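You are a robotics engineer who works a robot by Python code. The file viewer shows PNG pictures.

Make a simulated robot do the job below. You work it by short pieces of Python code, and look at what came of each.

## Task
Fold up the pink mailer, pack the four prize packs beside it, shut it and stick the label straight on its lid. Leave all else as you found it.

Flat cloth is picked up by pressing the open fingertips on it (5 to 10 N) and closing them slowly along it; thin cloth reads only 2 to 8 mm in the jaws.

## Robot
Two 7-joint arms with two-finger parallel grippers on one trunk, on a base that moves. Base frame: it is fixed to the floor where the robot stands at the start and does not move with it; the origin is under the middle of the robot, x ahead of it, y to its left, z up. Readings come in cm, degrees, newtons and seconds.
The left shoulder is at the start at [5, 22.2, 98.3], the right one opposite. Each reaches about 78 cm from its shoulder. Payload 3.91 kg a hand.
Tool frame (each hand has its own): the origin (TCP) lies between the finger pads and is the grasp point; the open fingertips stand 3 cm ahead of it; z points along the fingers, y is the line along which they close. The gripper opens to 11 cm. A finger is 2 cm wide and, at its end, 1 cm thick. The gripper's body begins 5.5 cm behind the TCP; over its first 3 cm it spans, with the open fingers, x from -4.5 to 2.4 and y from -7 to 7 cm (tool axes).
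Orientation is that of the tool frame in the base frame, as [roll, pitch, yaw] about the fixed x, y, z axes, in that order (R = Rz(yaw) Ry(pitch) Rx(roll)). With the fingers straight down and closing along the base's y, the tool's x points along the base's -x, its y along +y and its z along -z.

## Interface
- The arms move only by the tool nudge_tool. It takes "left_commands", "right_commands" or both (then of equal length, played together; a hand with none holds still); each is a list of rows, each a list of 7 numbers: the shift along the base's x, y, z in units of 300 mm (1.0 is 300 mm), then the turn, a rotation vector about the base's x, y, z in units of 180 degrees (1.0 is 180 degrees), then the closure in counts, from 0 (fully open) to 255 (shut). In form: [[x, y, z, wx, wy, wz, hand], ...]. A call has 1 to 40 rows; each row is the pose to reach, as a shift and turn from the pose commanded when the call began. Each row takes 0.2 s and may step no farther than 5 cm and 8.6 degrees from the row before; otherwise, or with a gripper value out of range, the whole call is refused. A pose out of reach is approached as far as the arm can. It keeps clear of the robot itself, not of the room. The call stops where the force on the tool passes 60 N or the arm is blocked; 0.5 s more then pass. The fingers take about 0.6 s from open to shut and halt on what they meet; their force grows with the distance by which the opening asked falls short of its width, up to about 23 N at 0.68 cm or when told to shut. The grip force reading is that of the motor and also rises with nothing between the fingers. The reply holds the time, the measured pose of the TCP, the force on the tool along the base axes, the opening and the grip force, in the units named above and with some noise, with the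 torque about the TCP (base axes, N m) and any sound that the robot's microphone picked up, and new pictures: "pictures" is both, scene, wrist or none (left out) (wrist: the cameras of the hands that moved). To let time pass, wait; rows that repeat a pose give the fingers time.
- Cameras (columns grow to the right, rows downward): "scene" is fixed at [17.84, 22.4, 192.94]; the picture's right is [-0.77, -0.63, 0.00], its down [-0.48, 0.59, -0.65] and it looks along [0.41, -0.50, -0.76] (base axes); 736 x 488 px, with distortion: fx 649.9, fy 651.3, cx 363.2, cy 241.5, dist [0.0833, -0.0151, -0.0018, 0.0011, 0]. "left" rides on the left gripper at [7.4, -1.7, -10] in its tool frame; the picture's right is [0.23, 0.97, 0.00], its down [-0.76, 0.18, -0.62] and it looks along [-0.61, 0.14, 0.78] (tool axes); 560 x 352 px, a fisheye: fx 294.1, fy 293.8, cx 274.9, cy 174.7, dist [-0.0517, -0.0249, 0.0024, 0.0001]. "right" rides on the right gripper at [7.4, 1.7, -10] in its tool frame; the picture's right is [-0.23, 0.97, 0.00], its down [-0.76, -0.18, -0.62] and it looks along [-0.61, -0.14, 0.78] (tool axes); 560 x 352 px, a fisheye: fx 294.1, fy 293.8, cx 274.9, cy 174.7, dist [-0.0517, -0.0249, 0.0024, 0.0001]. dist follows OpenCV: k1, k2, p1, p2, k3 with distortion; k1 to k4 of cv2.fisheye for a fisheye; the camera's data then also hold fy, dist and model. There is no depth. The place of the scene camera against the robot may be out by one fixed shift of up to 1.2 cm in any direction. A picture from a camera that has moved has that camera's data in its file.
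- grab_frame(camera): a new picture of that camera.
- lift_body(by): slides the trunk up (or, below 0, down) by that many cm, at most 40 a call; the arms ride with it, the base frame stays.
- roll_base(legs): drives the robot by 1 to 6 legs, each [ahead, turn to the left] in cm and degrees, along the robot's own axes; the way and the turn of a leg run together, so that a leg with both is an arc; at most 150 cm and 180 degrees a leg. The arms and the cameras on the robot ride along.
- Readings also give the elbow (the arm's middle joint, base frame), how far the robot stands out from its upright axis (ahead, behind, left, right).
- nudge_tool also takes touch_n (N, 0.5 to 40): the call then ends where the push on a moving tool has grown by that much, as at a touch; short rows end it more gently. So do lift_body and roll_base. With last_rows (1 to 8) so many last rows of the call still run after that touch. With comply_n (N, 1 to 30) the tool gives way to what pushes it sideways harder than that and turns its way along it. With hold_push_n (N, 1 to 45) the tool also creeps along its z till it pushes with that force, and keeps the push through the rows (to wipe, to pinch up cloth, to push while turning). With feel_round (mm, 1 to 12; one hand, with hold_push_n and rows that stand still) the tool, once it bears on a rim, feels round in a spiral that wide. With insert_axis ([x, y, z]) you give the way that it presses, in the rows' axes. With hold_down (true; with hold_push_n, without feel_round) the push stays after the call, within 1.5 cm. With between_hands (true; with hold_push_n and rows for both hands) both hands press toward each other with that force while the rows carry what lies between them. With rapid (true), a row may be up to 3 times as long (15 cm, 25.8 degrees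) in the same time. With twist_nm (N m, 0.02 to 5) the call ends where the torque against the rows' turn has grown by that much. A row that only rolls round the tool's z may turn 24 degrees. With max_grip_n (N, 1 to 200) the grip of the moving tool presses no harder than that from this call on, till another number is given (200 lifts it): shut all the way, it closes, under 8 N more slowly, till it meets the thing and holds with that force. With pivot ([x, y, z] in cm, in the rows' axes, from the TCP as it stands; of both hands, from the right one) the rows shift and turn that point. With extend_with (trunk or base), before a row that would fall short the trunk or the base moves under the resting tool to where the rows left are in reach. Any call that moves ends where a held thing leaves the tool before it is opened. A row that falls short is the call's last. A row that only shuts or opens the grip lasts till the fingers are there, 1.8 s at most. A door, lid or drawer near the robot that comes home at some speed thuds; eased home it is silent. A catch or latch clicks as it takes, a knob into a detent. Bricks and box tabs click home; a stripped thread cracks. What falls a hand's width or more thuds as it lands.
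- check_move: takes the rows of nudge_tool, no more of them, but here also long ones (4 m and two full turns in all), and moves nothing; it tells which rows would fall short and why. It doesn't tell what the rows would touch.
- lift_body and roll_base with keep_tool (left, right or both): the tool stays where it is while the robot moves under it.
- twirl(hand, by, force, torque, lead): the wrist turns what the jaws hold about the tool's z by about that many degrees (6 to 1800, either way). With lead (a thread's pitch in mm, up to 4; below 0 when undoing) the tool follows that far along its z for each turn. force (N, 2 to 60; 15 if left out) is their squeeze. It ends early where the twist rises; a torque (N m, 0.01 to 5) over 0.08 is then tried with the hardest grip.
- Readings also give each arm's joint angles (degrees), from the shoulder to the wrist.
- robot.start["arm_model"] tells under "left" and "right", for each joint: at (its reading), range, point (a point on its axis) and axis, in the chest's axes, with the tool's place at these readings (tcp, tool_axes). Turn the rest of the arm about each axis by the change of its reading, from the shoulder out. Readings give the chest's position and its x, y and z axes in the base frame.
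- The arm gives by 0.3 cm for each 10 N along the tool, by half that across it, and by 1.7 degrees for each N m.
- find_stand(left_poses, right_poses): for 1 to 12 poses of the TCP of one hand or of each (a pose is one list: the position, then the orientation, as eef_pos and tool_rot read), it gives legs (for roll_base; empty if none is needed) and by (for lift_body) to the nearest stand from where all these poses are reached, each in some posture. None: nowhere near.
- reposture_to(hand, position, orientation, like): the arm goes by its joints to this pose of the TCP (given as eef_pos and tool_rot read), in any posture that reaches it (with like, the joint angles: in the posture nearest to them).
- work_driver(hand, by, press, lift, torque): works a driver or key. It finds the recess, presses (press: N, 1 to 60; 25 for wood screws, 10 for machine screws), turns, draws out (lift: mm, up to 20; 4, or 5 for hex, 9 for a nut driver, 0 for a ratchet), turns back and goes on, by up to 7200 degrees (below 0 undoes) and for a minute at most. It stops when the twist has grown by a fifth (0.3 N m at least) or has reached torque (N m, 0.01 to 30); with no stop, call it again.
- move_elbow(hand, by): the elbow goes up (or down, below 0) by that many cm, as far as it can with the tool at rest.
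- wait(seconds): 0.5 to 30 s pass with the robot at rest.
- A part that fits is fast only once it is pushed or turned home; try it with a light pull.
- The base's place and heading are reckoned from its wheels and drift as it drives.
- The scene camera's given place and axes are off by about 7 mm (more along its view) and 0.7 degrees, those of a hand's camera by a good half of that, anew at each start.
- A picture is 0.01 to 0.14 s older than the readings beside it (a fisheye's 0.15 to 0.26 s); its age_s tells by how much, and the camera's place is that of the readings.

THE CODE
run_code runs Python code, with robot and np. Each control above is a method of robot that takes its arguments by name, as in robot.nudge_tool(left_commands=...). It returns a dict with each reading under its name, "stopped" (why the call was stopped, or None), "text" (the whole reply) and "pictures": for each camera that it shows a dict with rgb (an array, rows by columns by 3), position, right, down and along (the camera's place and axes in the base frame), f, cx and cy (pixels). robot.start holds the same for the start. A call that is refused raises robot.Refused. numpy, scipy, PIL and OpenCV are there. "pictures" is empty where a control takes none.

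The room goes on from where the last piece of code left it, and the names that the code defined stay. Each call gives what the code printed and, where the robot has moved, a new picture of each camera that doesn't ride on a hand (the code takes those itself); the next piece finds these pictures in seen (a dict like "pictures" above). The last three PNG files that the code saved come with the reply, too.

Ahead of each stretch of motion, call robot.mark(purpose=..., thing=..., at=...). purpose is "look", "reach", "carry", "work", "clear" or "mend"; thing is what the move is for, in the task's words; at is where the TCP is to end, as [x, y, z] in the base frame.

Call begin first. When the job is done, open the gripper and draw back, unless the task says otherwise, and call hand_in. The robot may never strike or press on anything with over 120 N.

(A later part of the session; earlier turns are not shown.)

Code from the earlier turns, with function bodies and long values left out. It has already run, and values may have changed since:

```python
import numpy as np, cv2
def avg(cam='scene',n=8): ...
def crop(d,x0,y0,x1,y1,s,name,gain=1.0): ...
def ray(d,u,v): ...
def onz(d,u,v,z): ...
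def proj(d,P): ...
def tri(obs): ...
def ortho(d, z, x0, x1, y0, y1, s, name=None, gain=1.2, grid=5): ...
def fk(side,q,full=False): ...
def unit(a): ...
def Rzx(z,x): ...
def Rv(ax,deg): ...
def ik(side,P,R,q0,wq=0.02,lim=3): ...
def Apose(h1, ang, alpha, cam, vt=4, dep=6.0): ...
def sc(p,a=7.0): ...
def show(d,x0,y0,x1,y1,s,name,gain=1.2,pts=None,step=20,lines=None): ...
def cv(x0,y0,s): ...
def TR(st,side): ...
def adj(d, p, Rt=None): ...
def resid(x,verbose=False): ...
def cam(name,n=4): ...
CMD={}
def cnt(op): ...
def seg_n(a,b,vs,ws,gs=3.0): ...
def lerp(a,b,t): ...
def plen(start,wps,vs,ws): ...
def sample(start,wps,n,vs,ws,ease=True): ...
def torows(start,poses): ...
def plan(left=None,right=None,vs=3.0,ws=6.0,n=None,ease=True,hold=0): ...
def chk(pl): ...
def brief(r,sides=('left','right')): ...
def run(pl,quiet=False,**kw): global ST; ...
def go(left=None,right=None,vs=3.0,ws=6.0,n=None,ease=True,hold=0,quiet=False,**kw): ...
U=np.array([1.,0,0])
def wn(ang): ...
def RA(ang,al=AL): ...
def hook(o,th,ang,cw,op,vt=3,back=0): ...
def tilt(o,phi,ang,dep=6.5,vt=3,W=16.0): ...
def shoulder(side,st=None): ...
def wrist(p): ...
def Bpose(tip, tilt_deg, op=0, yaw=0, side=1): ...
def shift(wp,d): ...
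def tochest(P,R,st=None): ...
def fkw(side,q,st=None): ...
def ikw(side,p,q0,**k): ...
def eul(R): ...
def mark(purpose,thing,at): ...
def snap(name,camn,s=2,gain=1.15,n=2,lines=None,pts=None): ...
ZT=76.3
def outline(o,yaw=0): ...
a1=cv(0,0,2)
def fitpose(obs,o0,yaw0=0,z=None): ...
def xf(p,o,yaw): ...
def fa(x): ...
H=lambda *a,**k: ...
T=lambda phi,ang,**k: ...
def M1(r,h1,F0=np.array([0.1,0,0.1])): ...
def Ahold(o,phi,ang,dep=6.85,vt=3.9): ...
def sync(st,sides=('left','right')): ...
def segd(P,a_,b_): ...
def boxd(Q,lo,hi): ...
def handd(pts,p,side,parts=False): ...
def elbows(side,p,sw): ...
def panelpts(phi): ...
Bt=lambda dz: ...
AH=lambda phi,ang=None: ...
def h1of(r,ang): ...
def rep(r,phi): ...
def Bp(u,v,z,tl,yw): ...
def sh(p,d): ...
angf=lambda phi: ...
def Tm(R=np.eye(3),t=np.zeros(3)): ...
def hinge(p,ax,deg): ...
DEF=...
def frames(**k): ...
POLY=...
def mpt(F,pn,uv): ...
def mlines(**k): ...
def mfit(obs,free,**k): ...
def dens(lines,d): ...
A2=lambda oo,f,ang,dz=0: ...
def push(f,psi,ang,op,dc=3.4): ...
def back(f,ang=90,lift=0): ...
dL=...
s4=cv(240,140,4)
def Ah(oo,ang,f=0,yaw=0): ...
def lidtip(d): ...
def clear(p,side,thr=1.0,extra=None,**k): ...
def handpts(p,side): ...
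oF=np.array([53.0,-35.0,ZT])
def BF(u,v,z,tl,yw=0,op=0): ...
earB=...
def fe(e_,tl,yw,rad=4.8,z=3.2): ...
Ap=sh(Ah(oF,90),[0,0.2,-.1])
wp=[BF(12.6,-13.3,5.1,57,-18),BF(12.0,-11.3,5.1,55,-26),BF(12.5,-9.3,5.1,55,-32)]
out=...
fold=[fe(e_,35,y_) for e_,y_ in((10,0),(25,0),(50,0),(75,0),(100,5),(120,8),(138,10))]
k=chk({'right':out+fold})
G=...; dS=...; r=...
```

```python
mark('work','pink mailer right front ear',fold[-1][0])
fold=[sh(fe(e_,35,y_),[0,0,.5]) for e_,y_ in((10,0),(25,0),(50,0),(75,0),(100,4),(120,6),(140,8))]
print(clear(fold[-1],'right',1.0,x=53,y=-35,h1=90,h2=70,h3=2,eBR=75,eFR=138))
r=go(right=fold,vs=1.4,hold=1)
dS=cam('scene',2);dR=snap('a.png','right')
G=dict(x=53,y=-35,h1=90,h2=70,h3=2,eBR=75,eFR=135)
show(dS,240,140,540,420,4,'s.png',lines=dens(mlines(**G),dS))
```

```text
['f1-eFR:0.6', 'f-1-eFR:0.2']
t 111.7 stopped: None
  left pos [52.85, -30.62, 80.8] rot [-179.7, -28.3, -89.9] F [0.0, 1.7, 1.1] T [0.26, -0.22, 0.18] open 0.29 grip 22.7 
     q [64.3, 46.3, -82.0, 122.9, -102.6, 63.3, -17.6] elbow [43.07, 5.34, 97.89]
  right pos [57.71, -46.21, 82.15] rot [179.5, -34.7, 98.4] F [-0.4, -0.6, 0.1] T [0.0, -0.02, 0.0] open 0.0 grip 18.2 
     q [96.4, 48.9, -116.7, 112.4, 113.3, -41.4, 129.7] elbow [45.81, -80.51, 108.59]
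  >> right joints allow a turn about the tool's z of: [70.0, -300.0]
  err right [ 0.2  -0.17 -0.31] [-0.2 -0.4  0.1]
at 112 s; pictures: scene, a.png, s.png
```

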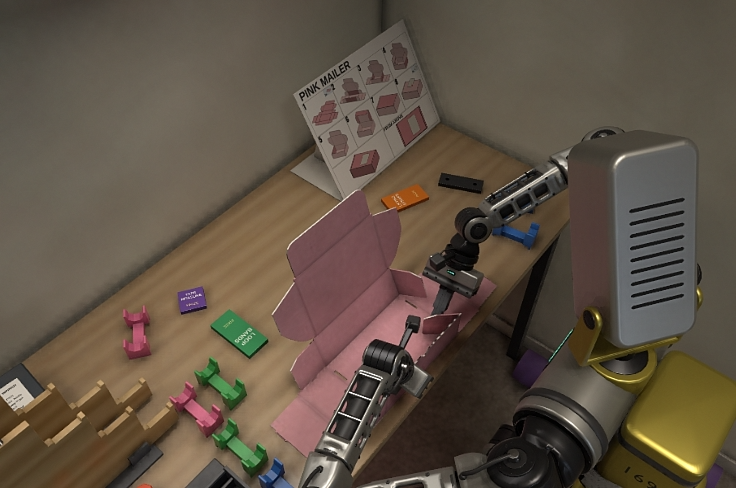

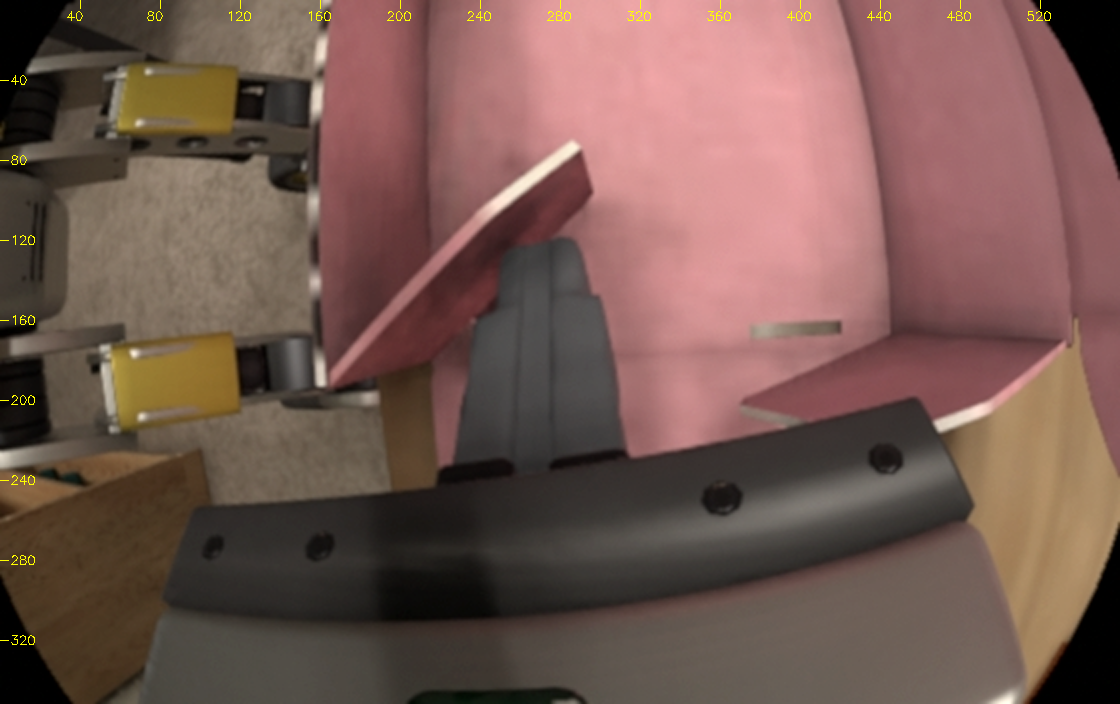

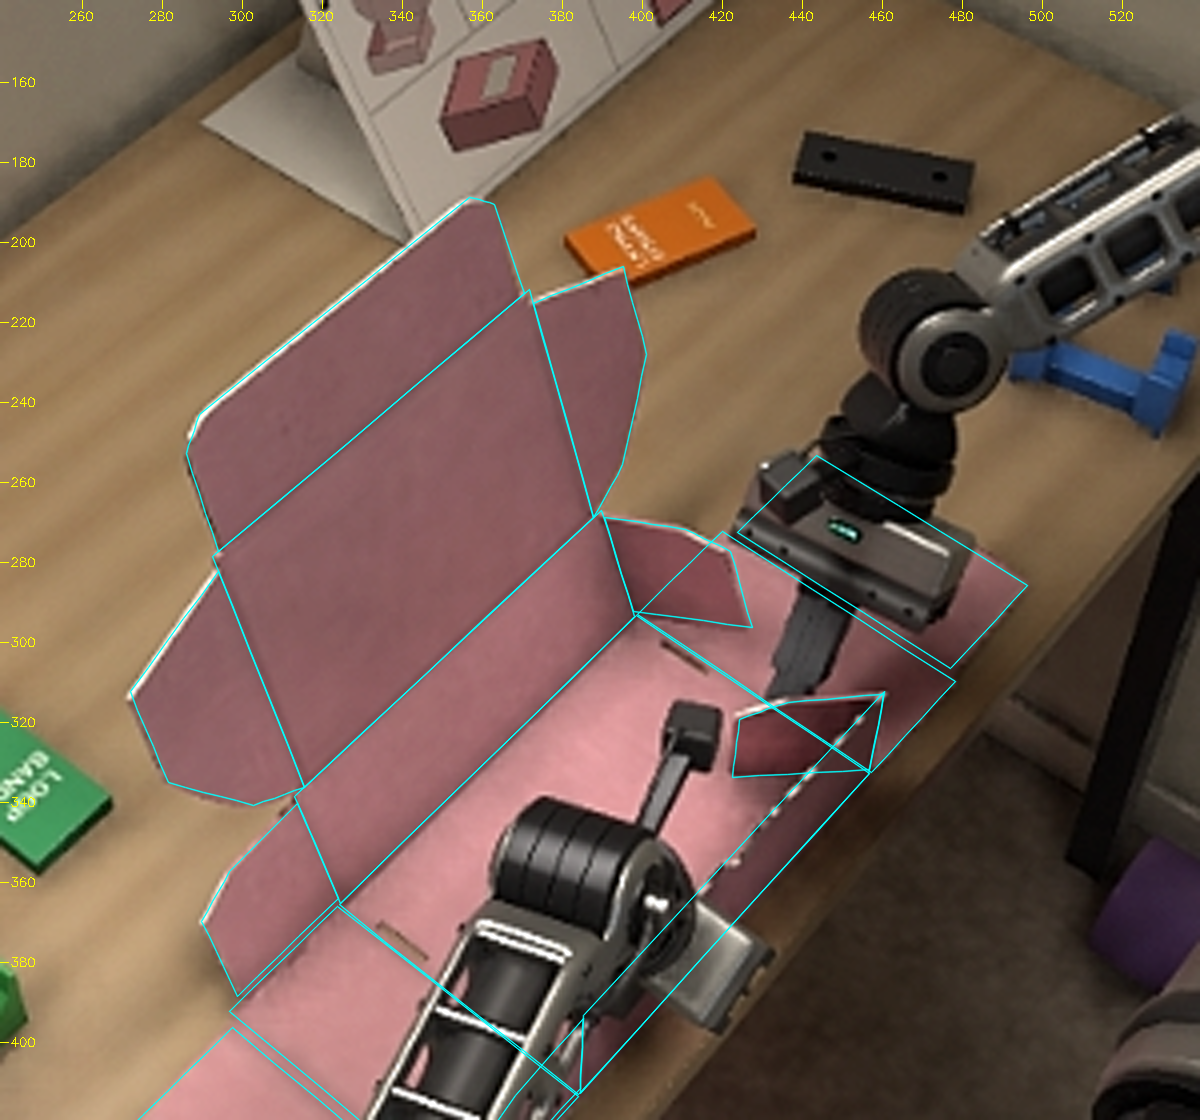

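```python
r=robot.wait(seconds=4);ST=r
def rotabout(p,c0,ax,deg): R=Rv(ax,deg);return (c0+R@(p[0]-c0),R@p[1],p[2])
def RS(tl,side=-1):
    # closing along v, camera toward the robot, wrist leaning out to that side
    t=np.radians(tl);return Rzx([0,-side*np.sin(t),-np.cos(t)],-U)
def Sp(o_,u,v,z,tl,op=0,side=-1,ref='inner'):
    # (u,v,z): the middle of the tip of the shut fingers, or for an open hand the pad edge of the inner finger's tip
    R=RS(tl,side);s=R[:,1]*np.sign(R[1,1])*(-side)
    return (o_+np.array([u,v,z])-3*R[:,2]-s*op/2,R,op)
ROLL=1.3
Aflat=sh(Ah(oF,90),[0,0.2,-.1])
Aroll=rotabout(Aflat,oF+[0,12.3,-.28],U,-5.0)
UB=7.8
wp=[sh(fe(105,35,4),[0,0,1.0]),sh(fe(82,35,2),[0,0,3.0]),BF(5,-17,10.5,35,5),(BF(6.5,-25,10,38)[0],lerp(BF(0,0,0,38),Sp(oF,0,0,0,38),.6)[1],0),Sp(oF,UB,-32.3,5.8,40)]
fin=Sp(oF,UB,-28.7,1.6,40)
pl=plan(right=wp,vs=2.6,ws=7);n=len(pl['right'])
for p in pl['right']: print(clear(p,'right',0.6,x=53,y=-35,h1=90,h2=70,h3=2,eBR=75,eFR=75),end='')
pl['left']=[CMD['left']]*(n-6)+sample(CMD['left'],[Aroll],6,1,1)
k=chk(pl)
if 'every row' in k['text']:
    mark('reach','pink mailer right side wall',fin[0])
    r=run(pl)
    dS=cam('scene',2);dR=cam('right')
    G=dict(x=53,y=-35,z=ZT+1.05,roll=-5,h1=90,h2=70,h3=2,eBR=75,eFR=75,sL=5)
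    show(dS,240,140,540,420,4,'s.png',lines=dens(mlines(**G),dS))
    show(dR,0,0,560,352,2,'a.png',lines=dens(mlines(**G),dR),step=40)
```

```text
['f1-eFR:-0.4', 'f-1-eFR:-0.8']['f1-eFR:-0.3', 'f-1-eFR:-0.3']['f1-eFR:-0.1', 'f-1-eFR:0.1'][][][][][][][][][][][][][][]every row is in reach
Traceback (most recent call last):
  File "code52", line 23, in <module>
    r=run(pl)
  File "code12", line 46, in run
    r=robot.nudge_tool(**{s+'_commands':[[float(x) for x in r_] for r_ in torows(CMD[s],p)] for s,p in sub.items()},**kw)
Refused: row 8 steps farther than a row can; nothing moved
at 116 s; pictures: scene
```

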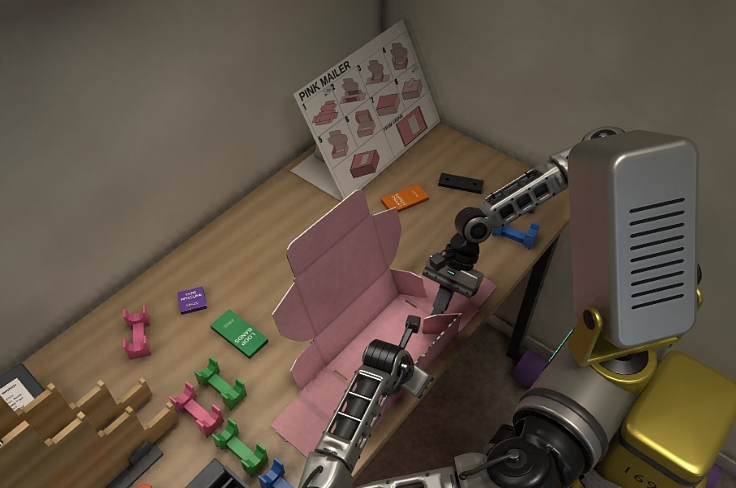

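```python
pl=plan(right=wp,vs=2.6,ws=6);n=len(pl['right'])
pl['left']=[CMD['left']]*(n-6)+sample(CMD['left'],[Aroll],6,1,1)
r=run(pl)
dS=cam('scene',2);dR=cam('right')
G=dict(x=53,y=-35,z=ZT+1.05,roll=-5,h1=90,h2=70,h3=2,eBR=75,eFR=75,sL=5)
show(dS,240,140,540,420,4,'s.png',lines=dens(mlines(**G),dS))
show(dR,0,0,560,352,2,'a.png',lines=dens(mlines(**G),dR),step=40)
```

```text
t 120.1 stopped: None
  left pos [52.93, -30.41, 81.67] rot [-179.6, -31.9, -90.1] F [-0.4, -3.2, 6.4] T [0.98, -0.14, 0.01] open 0.29 grip 22.8 
     q [63.3, 48.9, -80.2, 123.5, -99.7, 60.3, -20.9] elbow [42.07, 6.33, 97.93]
  right pos [60.6, -69.5, 84.19] rot [139.7, 0.2, 179.9] F [0.7, -0.4, 0.2] T [-0.02, 0.0, -0.01] open 0.0 grip 18.6 
     q [89.3, 77.3, -105.3, 92.8, 131.3, -66.8, 2.2] elbow [33.54, -87.89, 106.68]
  >> left joints allow a turn about the tool's z of: [150.0, -200.0]
  >> right joints allow a turn about the tool's z of: [170.0, -170.0]
  err right [-0.2  -0.27 -0.21] [ 0.3 -0.2 -0.1]
  err left [-0.04 -0.25  0.25] [ 1.8 -0.3  0.1]
at 120 s; pictures: scene, s.png, a.png
```

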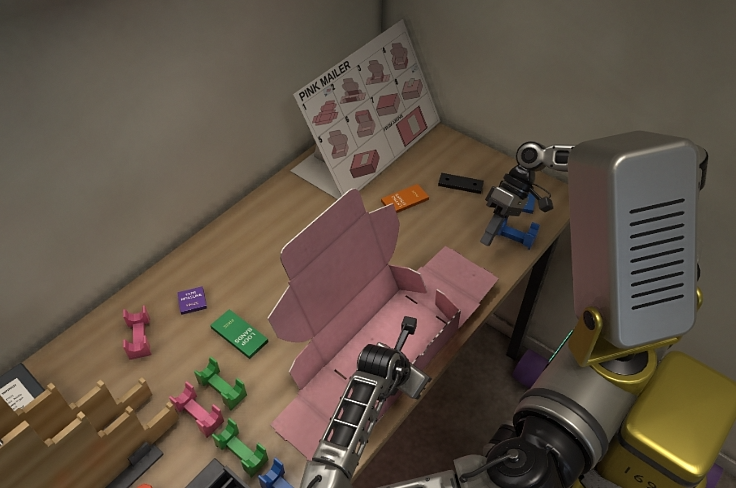

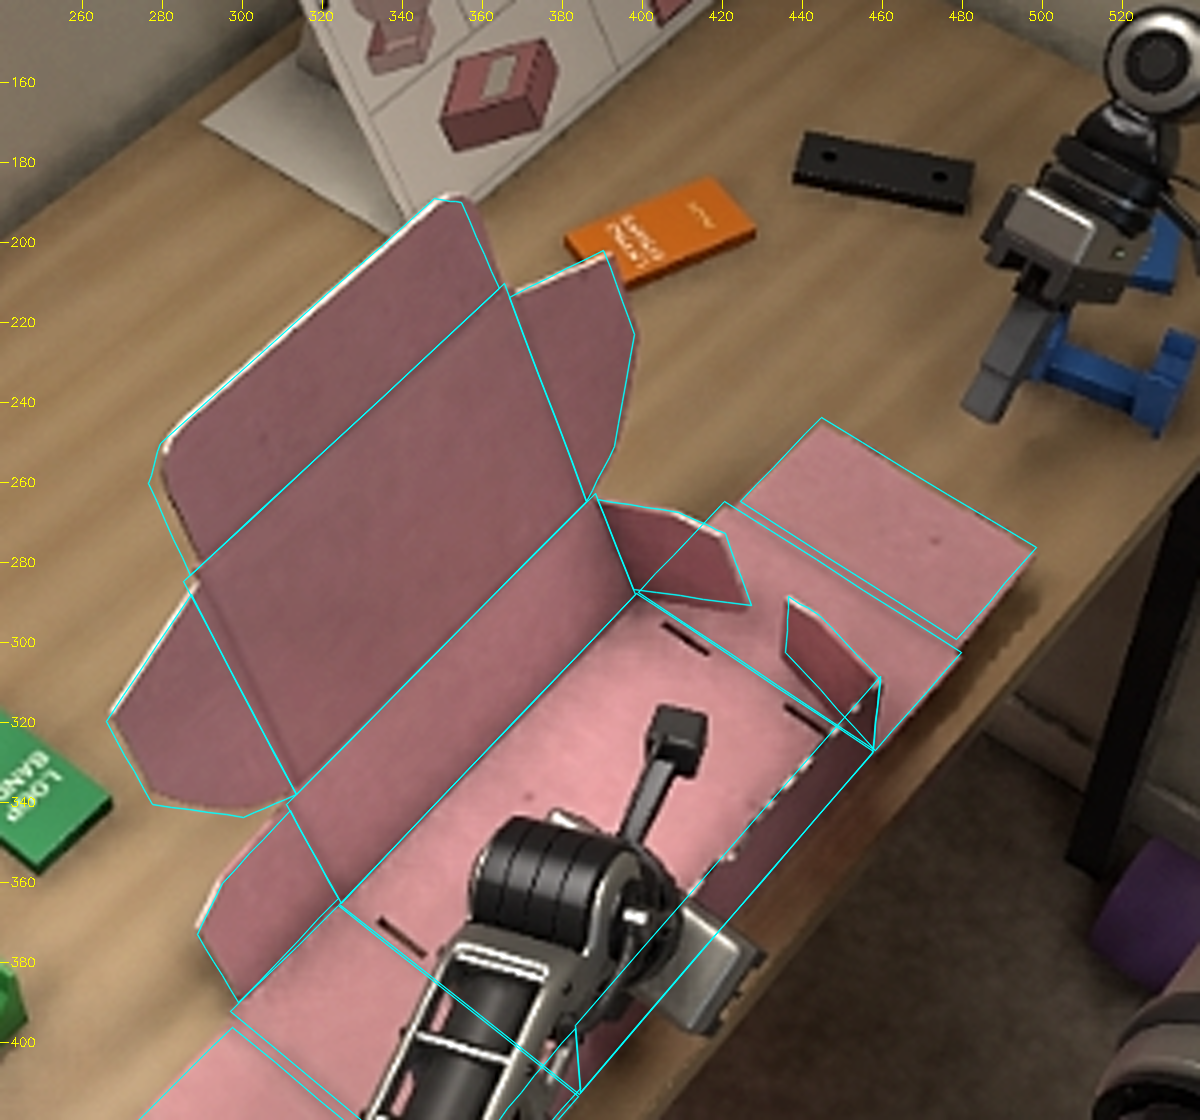

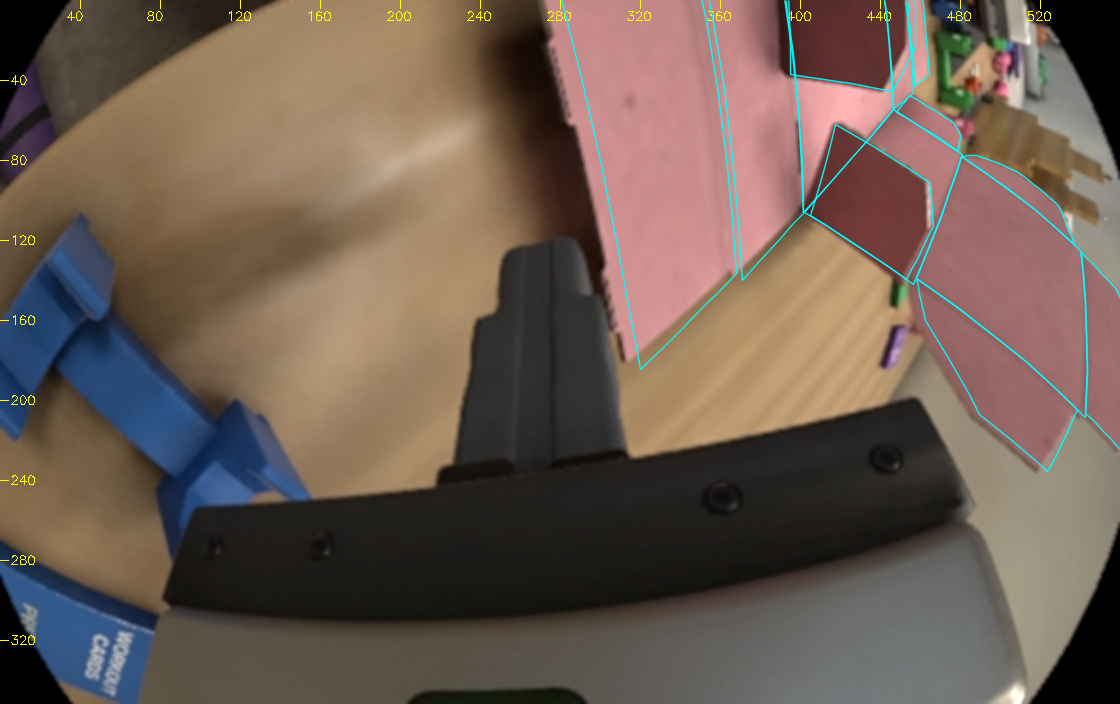

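```python
E1,res=tri([(dR,*a1(624,359)),(dS,*s4(822,418))]);print(E1-oF,res)
s_u,s_b=np.array([.766,.643]),np.array([-.643,.766])
def edgeP(chi,o_=oF,side=-1,tl=40,al=1.8,R_=16.3,u=UB):
    t=np.radians(tl);su=np.array([np.cos(t),np.sin(t)]);sb=np.array([-np.sin(t),np.cos(t)]);c_=np.radians(chi)
    E=np.array([-12.3-R_*np.cos(c_),R_*np.sin(c_)-.2]);q=E-al*sb-1.0*su
    return Sp(o_,u,-side*q[0],q[1],tl,0,side)
def faceP(sg,tau,tl,rc=5.3,o_=oF,side=-1,op=0,u=UB,pen=0):
    # work in right-side coordinates: v negative is outside
    d=lambda a_:np.array([-np.cos(np.radians(a_)),np.sin(np.radians(a_))])
    hb=np.array([-12.35,-.14])+7.85*d(sg)+.55*d(sg+tau/2);g_=d(sg+tau);m=d(sg+tau-90)
    C=hb+rc*g_+(.14-pen)*m
    t=np.radians(tl);su=np.array([np.cos(t),np.sin(t)])
    # the inner finger's tip runs from its pad edge to 1 cm further in
    corner=1.0*su if su@m<0 else 0*su
    q=C-corner
    return Sp(o_,u,-side*q[0],q[1],tl,op,side)
hE=float(E1[2]-ZT)
fin=Sp(oF,UB,-28.9,max(hE-2.0,1.1),40)
print(fin[0],edgeP(12)[0],edgeP(50)[0],faceP(52,12,40,6.2)[0])
r=go(right=[fin],vs=1.5,quiet=True)
dR=snap('a.png','right');brief(r)
```

```text
[ 15.28 -28.46   2.97] [0.25, 0.25]
[ 60.8        -65.82836283  79.69813333] [ 60.8        -64.78119547  79.76542628] [ 60.8        -59.31482761  88.86299014] [ 60.8        -58.01253773  89.97880771]
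  err right [-0.06 -0.23 -0.48] [ 0.3 -0.2 -0.1]
t 121.3 stopped: None
  left pos [52.94, -30.41, 81.64] rot [-179.6, -31.9, -90.0] F [-0.2, -1.1, 5.8] T [1.04, -0.19, -0.02] open 0.29 grip 23.0 
     q [62.9, 48.8, -80.5, 123.2, -100.2, 60.0, -21.1] elbow [41.93, 6.09, 98.26]
  right pos [60.74, -66.06, 79.22] rot [139.7, 0.2, 179.9] F [0.2, -1.3, 0.5] T [0.0, -0.01, 0.05] open 0.0 grip 18.4 
     q [83.3, 72.3, -107.9, 93.6, 131.3, -56.5, 1.1] elbow [35.88, -87.02, 105.56]
  >> right joints allow a turn about the tool's z of: [180.0, -180.0]
at 121 s; pictures: scene, a.png
```

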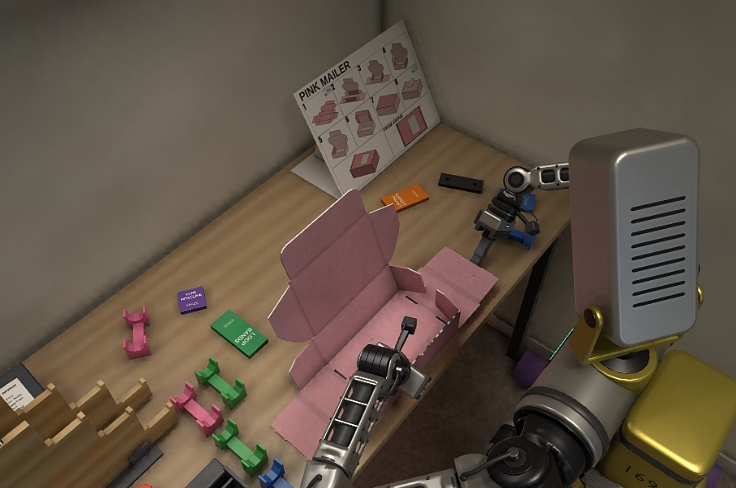

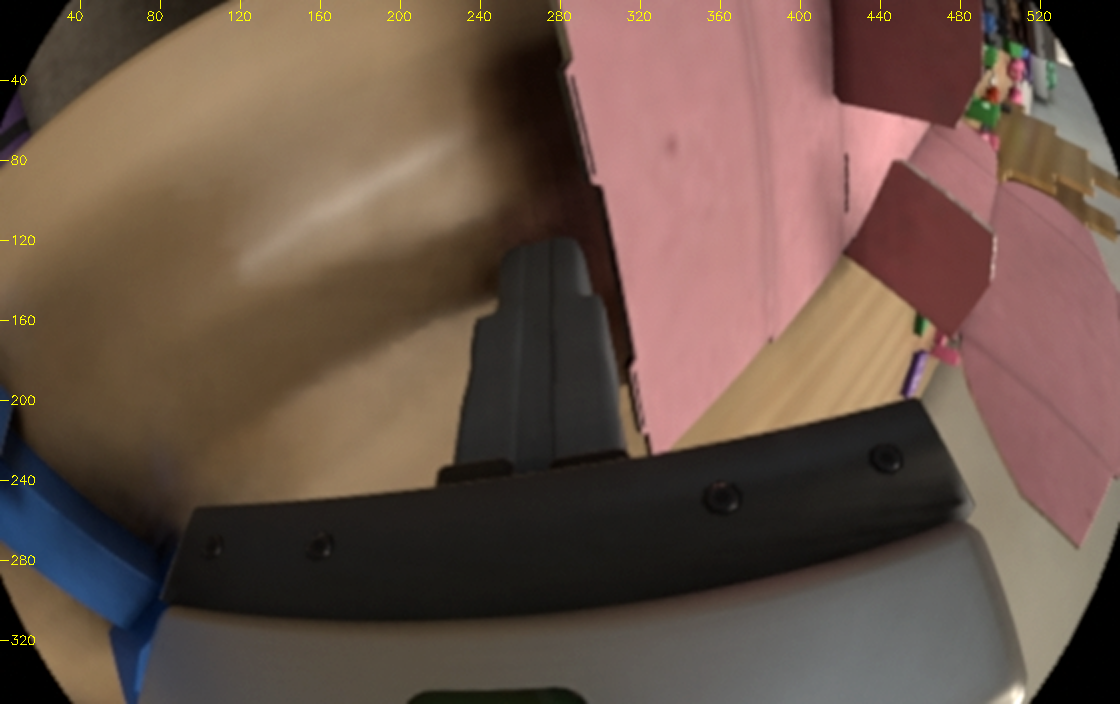

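```python
OB=np.array([0.05,0.22,0.35]);ROLL=1.8
B_=lambda p:sh(p,OB)
Aflat=sh(Ah(oF,90),[0,0.2,-.15]);Alean=sh(Ah(oF,76),[0,0.2,-.15])
wp=[B_(edgeP(11,al=2.0,R_=16.05))]+[B_(edgeP(c_,al=2.0,R_=16.0)) for c_ in(16,22,28,34,40,46)]+[B_(faceP(s_,t_,40,rc_)) for s_,t_,rc_ in((50,10,5.9),(58,11,5.7),(66,12,5.6),(74,13,5.5))]
pl=plan(right=wp,vs=1.5,ease=False);n=len(pl['right']);print(n)
pl['left']=[CMD['left']]*2+sample(CMD['left'],[Aflat,Alean],7,1,3)
pl['left']+=[pl['left'][-1]]*(n-len(pl['left']))
mark('work','pink mailer right side wall',wp[-1][0])
r=run(pl)
dS=cam('scene',2);dR=cam('right')
G=dict(x=53,y=-35,h1=76,h2=68,h3=2,eBR=82,eFR=84,sR=74,aR=6,bR=6)
show(dS,240,140,540,420,4,'s.png',lines=dens(mlines(**G),dS))
show(dR,0,0,560,352,2,'a.png',lines=dens(mlines(**G),dR),step=40)
```

```text
14
t 124.5 stopped: None
  left pos [51.85, -30.79, 80.67] rot [-163.9, -27.1, -97.4] F [-0.5, 2.0, 3.4] T [0.18, -0.16, 0.11] open 0.29 grip 23.4 
     q [61.1, 48.6, -84.2, 132.6, -124.3, 61.2, -9.6] elbow [41.72, 6.3, 97.36]
  right pos [60.78, -52.62, 91.58] rot [139.7, 0.2, 179.9] F [-0.8, -1.7, -1.2] T [-0.01, -0.04, 0.04] open 0.0 grip 18.1 
     q [99.4, 63.2, -103.9, 110.7, 123.4, -55.3, 36.6] elbow [39.94, -84.91, 109.15]
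  >> left joints allow a turn about the tool's z of: [220.0, -230.0]
  >> right joints allow a turn about the tool's z of: [150.0, -210.0]
  err right [-0.07 -0.11 -0.16] [ 0.3 -0.2 -0.1]
  err left [-0.02 -0.19  0.14] [ 0.2 -0.3  0.1]
at 124 s; pictures: scene, s.png, a.png
```

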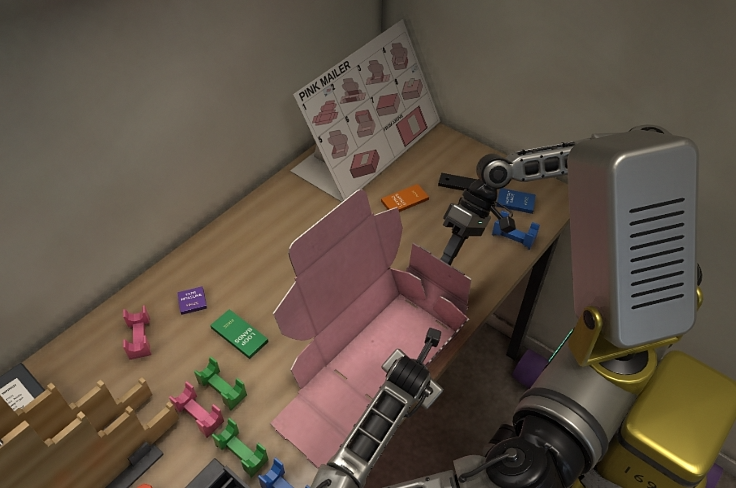

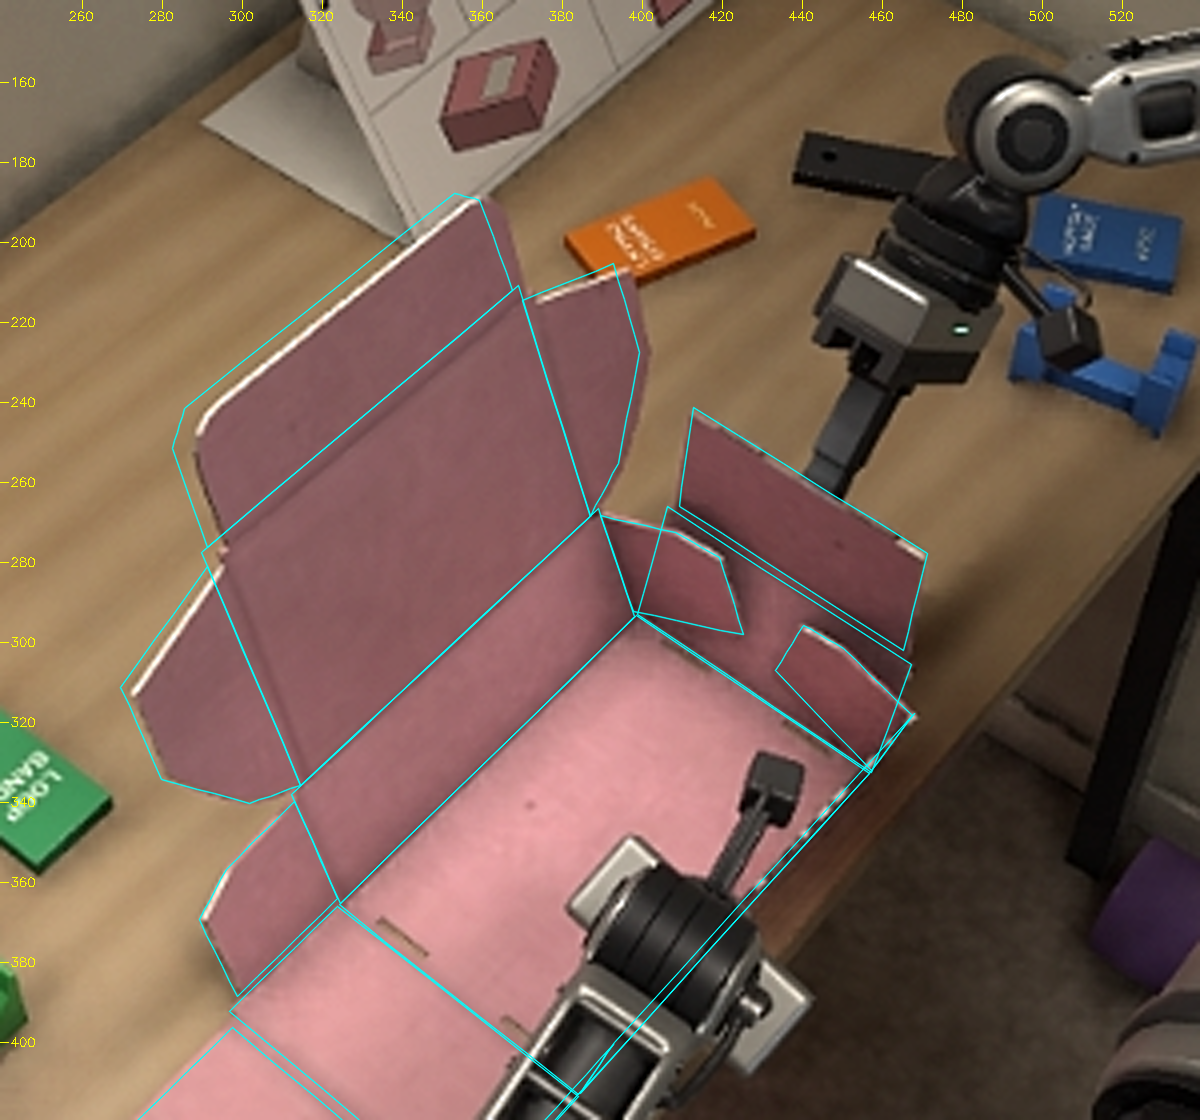

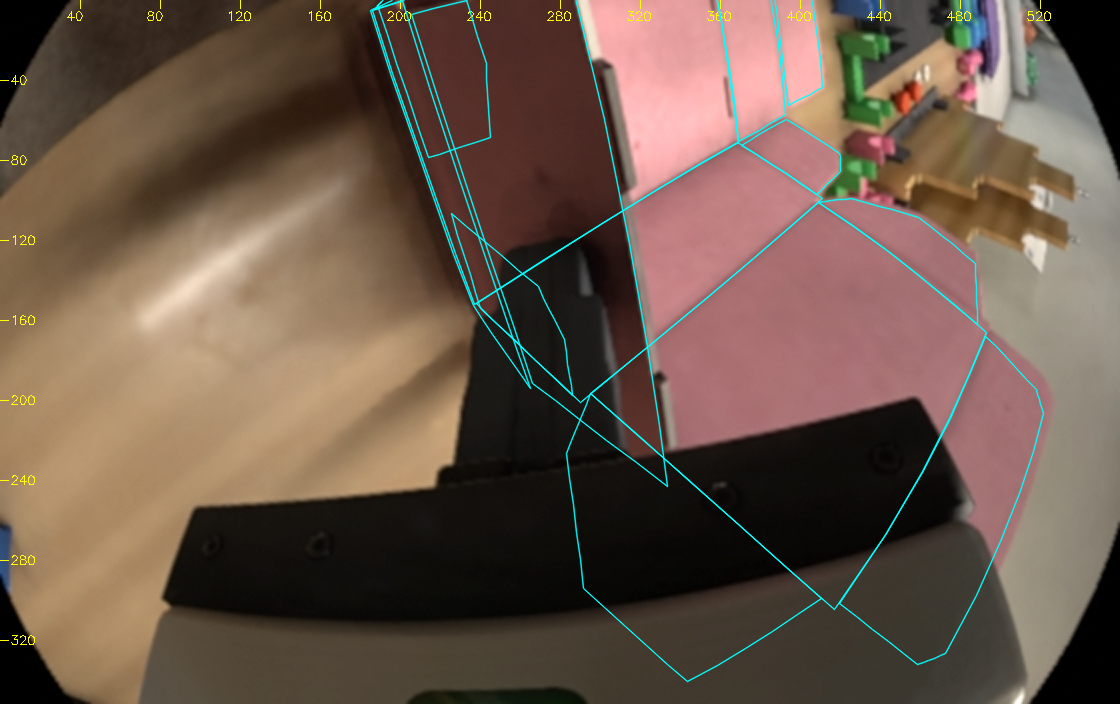

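```python
OB=np.array([0.05,0.15,0.2])
wp=[B_(faceP(80,14,39,5.4)),B_(faceP(86,16,37,5.4)),B_(faceP(90,24,33,5.3)),B_(faceP(90,36,27,5.3,op=1.5)),B_(faceP(90,48,20,5.3,op=3.5)),B_(faceP(90,60,13,5.3,op=5))]
pl=plan(right=wp,vs=1.0,ws=4,ease=False,hold=2);n=len(pl['right']);print(n)
pl['left']=sample(CMD['left'],[sh(Ah(oF,91),[0,0.2,-.2])],4,1,3)
pl['left']+=[pl['left'][-1]]*(n-len(pl['left']))
mark('work','pink mailer right inner wall',faceP(90,178,0,5.3)[0])
r=run(pl)
def look(G,box=(300,200,500,400),s=6,hand='right'):
    global dS,dR,dL
    dS=cam('scene',3);dR=cam('right');dL=cam('left')
    show(dS,*box,s,'s.png',1.4,lines=dens(mlines(**G),dS));show(dS,*box,s,'s2.png',1.5)
    show(dR if hand=='right' else dL,0,0,560,352,2,'a.png',1.4,step=40)
G=dict(x=53,y=-35,h1=90,h2=70,h3=2,eBR=95,eFR=90,sR=90,aR=30,bR=30)
look(G)
```

```text
12
t 127.0 stopped: None
  left pos [52.96, -30.8, 80.79] rot [179.1, -27.8, -89.6] F [-1.9, 0.2, 4.6] T [0.35, -0.12, 0.07] open 0.29 grip 22.5 
     q [64.8, 45.5, -81.5, 121.8, -100.7, 64.4, -18.2] elbow [43.25, 5.25, 97.63]
  right pos [60.76, -46.63, 89.6] rot [166.4, 0.6, 179.8] F [0.7, 1.0, 3.6] T [0.16, -0.01, -0.01] open 5.03 grip 1.1 
     q [110.6, 38.7, -113.2, 109.6, 107.2, -62.8, 65.6] elbow [48.02, -76.07, 114.79]
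  >> left joints allow a turn about the tool's z of: [150.0, -190.0]
  >> right joints allow a turn about the tool's z of: [120.0, -240.0]
  err right [-0.09 -0.14  0.01] [ 0.6 -0.6 -0.2]
  err left [-0.09 -0.2   0.14] [ 0.4 -0.2 -0. ]
at 127 s; pictures: scene, s.png, s2.png, a.png
```

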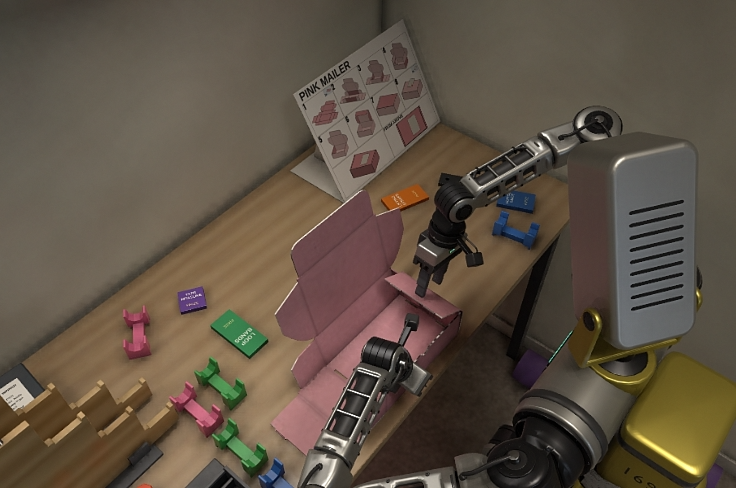

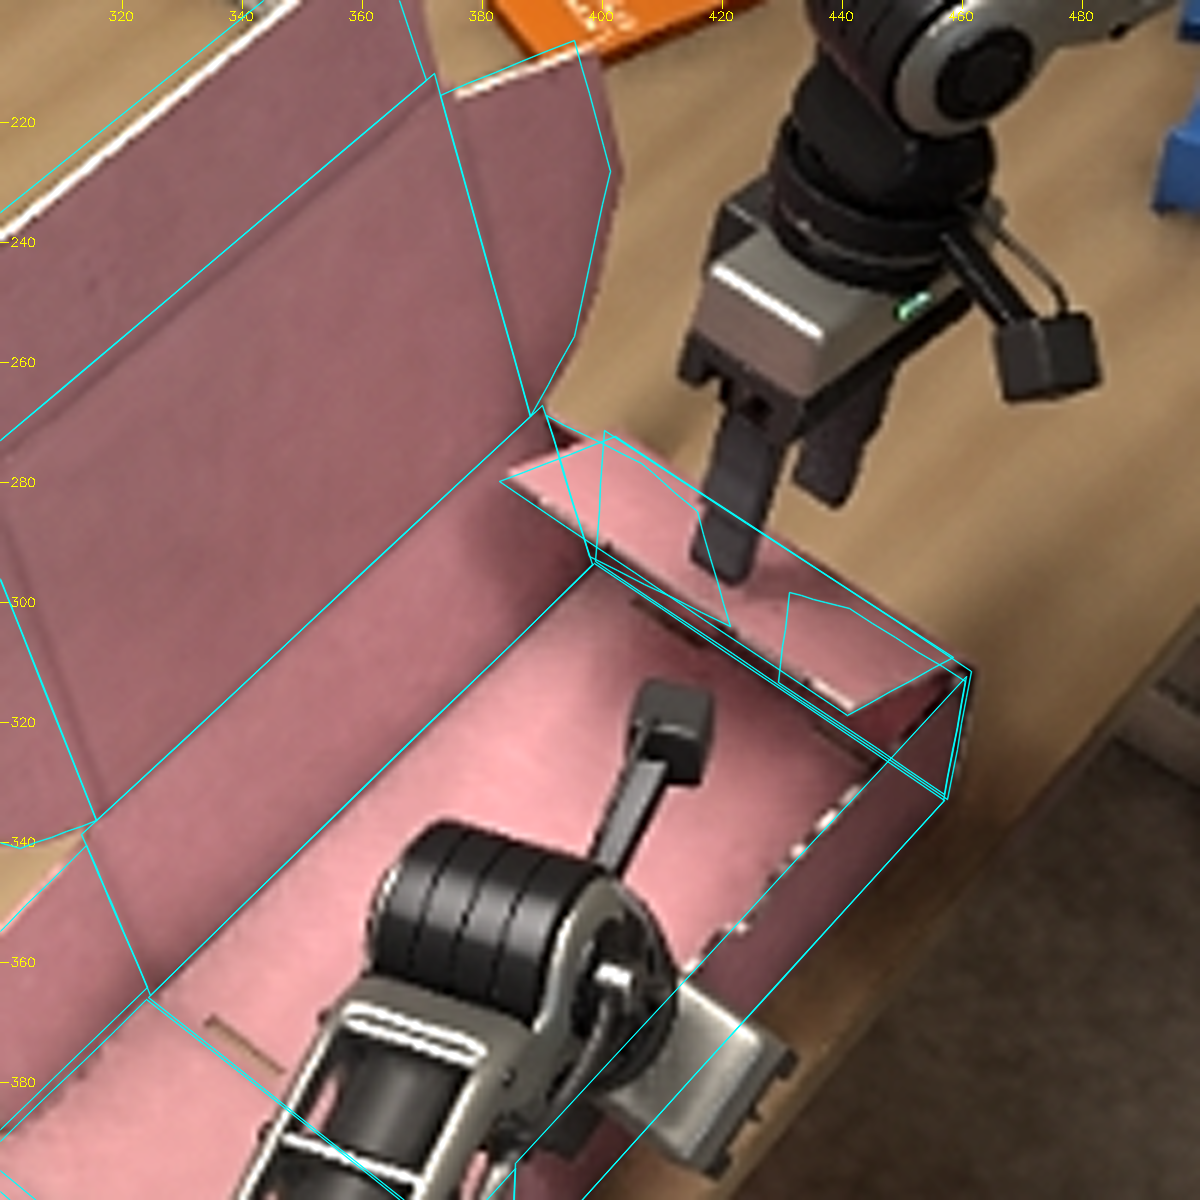

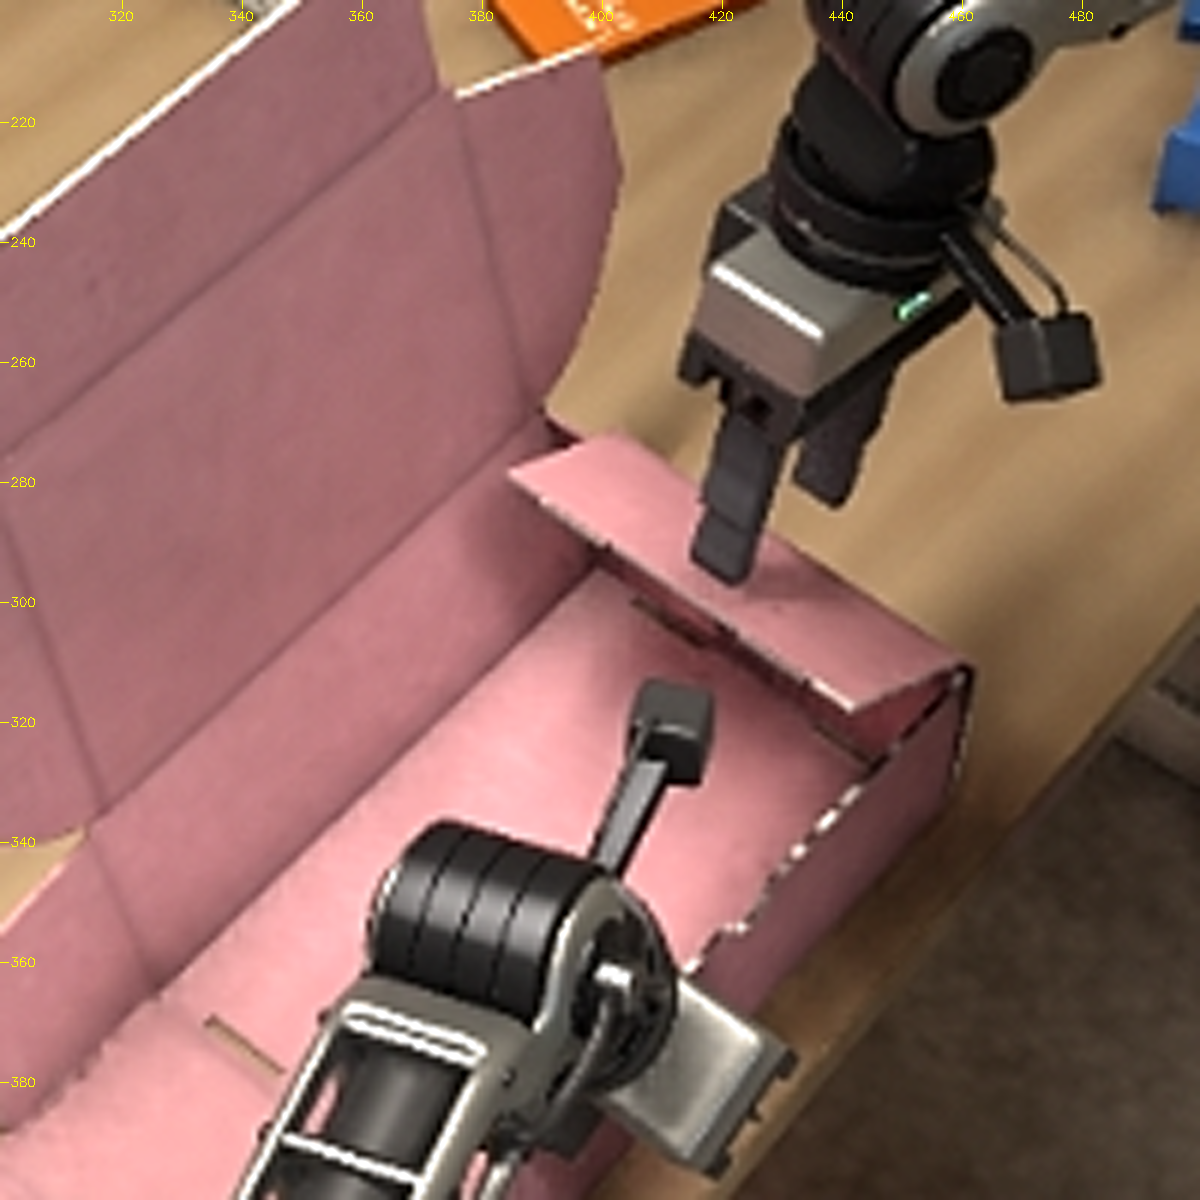

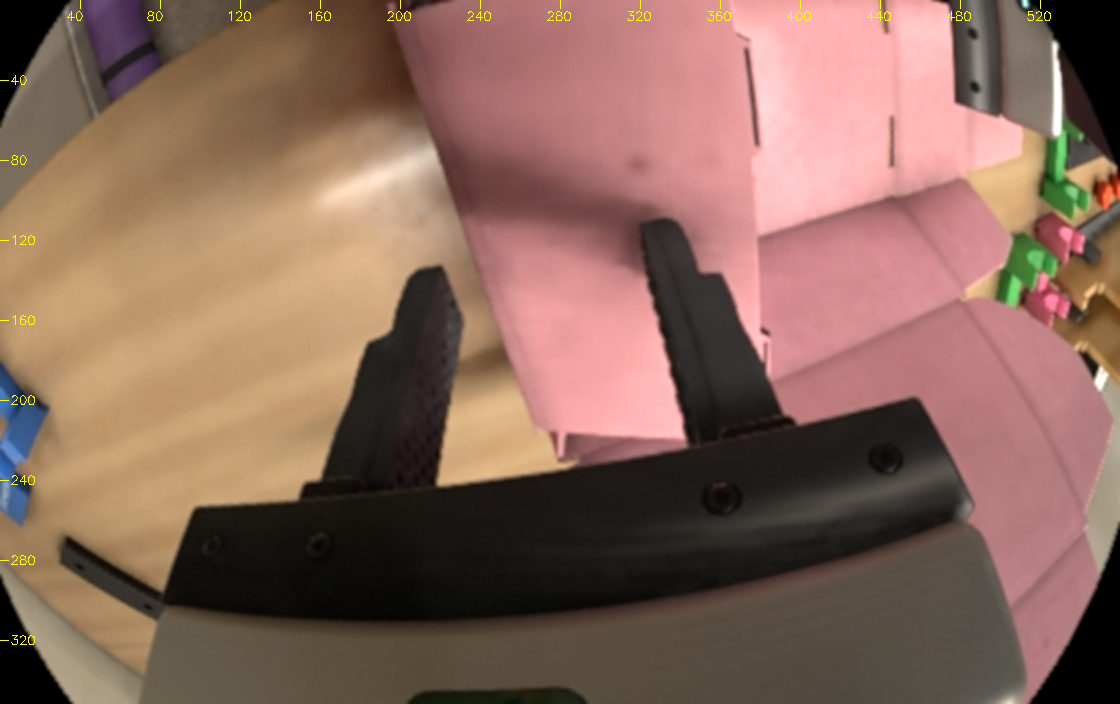

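```python
print(POLY); print(DEF)
G=dict(x=53,y=-35,h1=90,h2=72,h3=2,eBR=95,eFR=90,sR=90,aR=30,bR=30)
look(G,box=(280,180,520,400),s=5)
```

```text
{'base': [(0.1, -12.2), (0.1, 12.2), (16.1, 12.2), (16.1, -12.2)], 'front': [(0.1, -12.1), (-7.6, -12.1), (-7.6, 12.1), (0.1, 12.1)], 'back': [(16.1, -12.1), (23.9, -12.1), (23.9, 12.1), (16.1, 12.1)], 'lid': [(23.9, -11.4), (39.3, -11.4), (39.3, 11.4), (23.9, 11.4)], 'tuck': [(39.3, -11), (45, -10.7), (46.3, -9.3), (46.3, 9.3), (45, 10.7), (39.3, 11)], 'eFL': [(-0.4, 12.1), (-0.4, 19.45), (-5.85, 19.45), (-7.1, 17), (-7.3, 12.1)], 'eBL': [(16.5, 12.1), (16.5, 19.45), (22, 19.45), (23.2, 17), (23.4, 12.1)], 'outL': [(0.05, 12.3), (0.05, 20.15), (16.1, 20.15), (16.1, 12.3)], 'inL': [(0.7, 20.7), (0.7, 28.35), (15.4, 28.35), (15.4, 20.7)], 'dL': [(23.9, 11.4), (25.4, 14.4), (30.4, 18.1), (36.3, 18), (38.4, 11.4)], 'eFR': [(-0.4, -12.1), (-0.4, -19.45), (-5.85, -19.45), (-7.1, -17), (-7.3, -12.1)], 'eBR': [(16.5, -12.1), (16.5, -19.45), (22, -19.45), (23.2, -17), (23.4, -12.1)], 'outR': [(0.05, -12.3), (0.05, -20.15), (16.1, -20.15), (16.1, -12.3)], 'inR': [(0.7, -20.7), (0.7, -28.35), (15.4, -28.35), (15.4, -20.7)], 'dR': [(23.9, -11.4), (25.4, -14.4), (30.4, -18.1), (36.3, -18), (38.4, -11.4)]}
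{'x': 53, 'y': -39.6, 'z': 76.3, 'yaw': 0, 'pitch': 0, 'roll': 0, 'h1': 0, 'h2': 0, 'h3': 0, 'h4': 0, 'eFL': 0, 'eFR': 0, 'eBL': 0, 'eBR': 0, 'sL': 0, 'sR': 0, 'aL': 0, 'aR': 0, 'bL': 0, 'bR': 0, 'dL': 0, 'dR': 0}
at 127 s; pictures: s.png, s2.png, a.png
```

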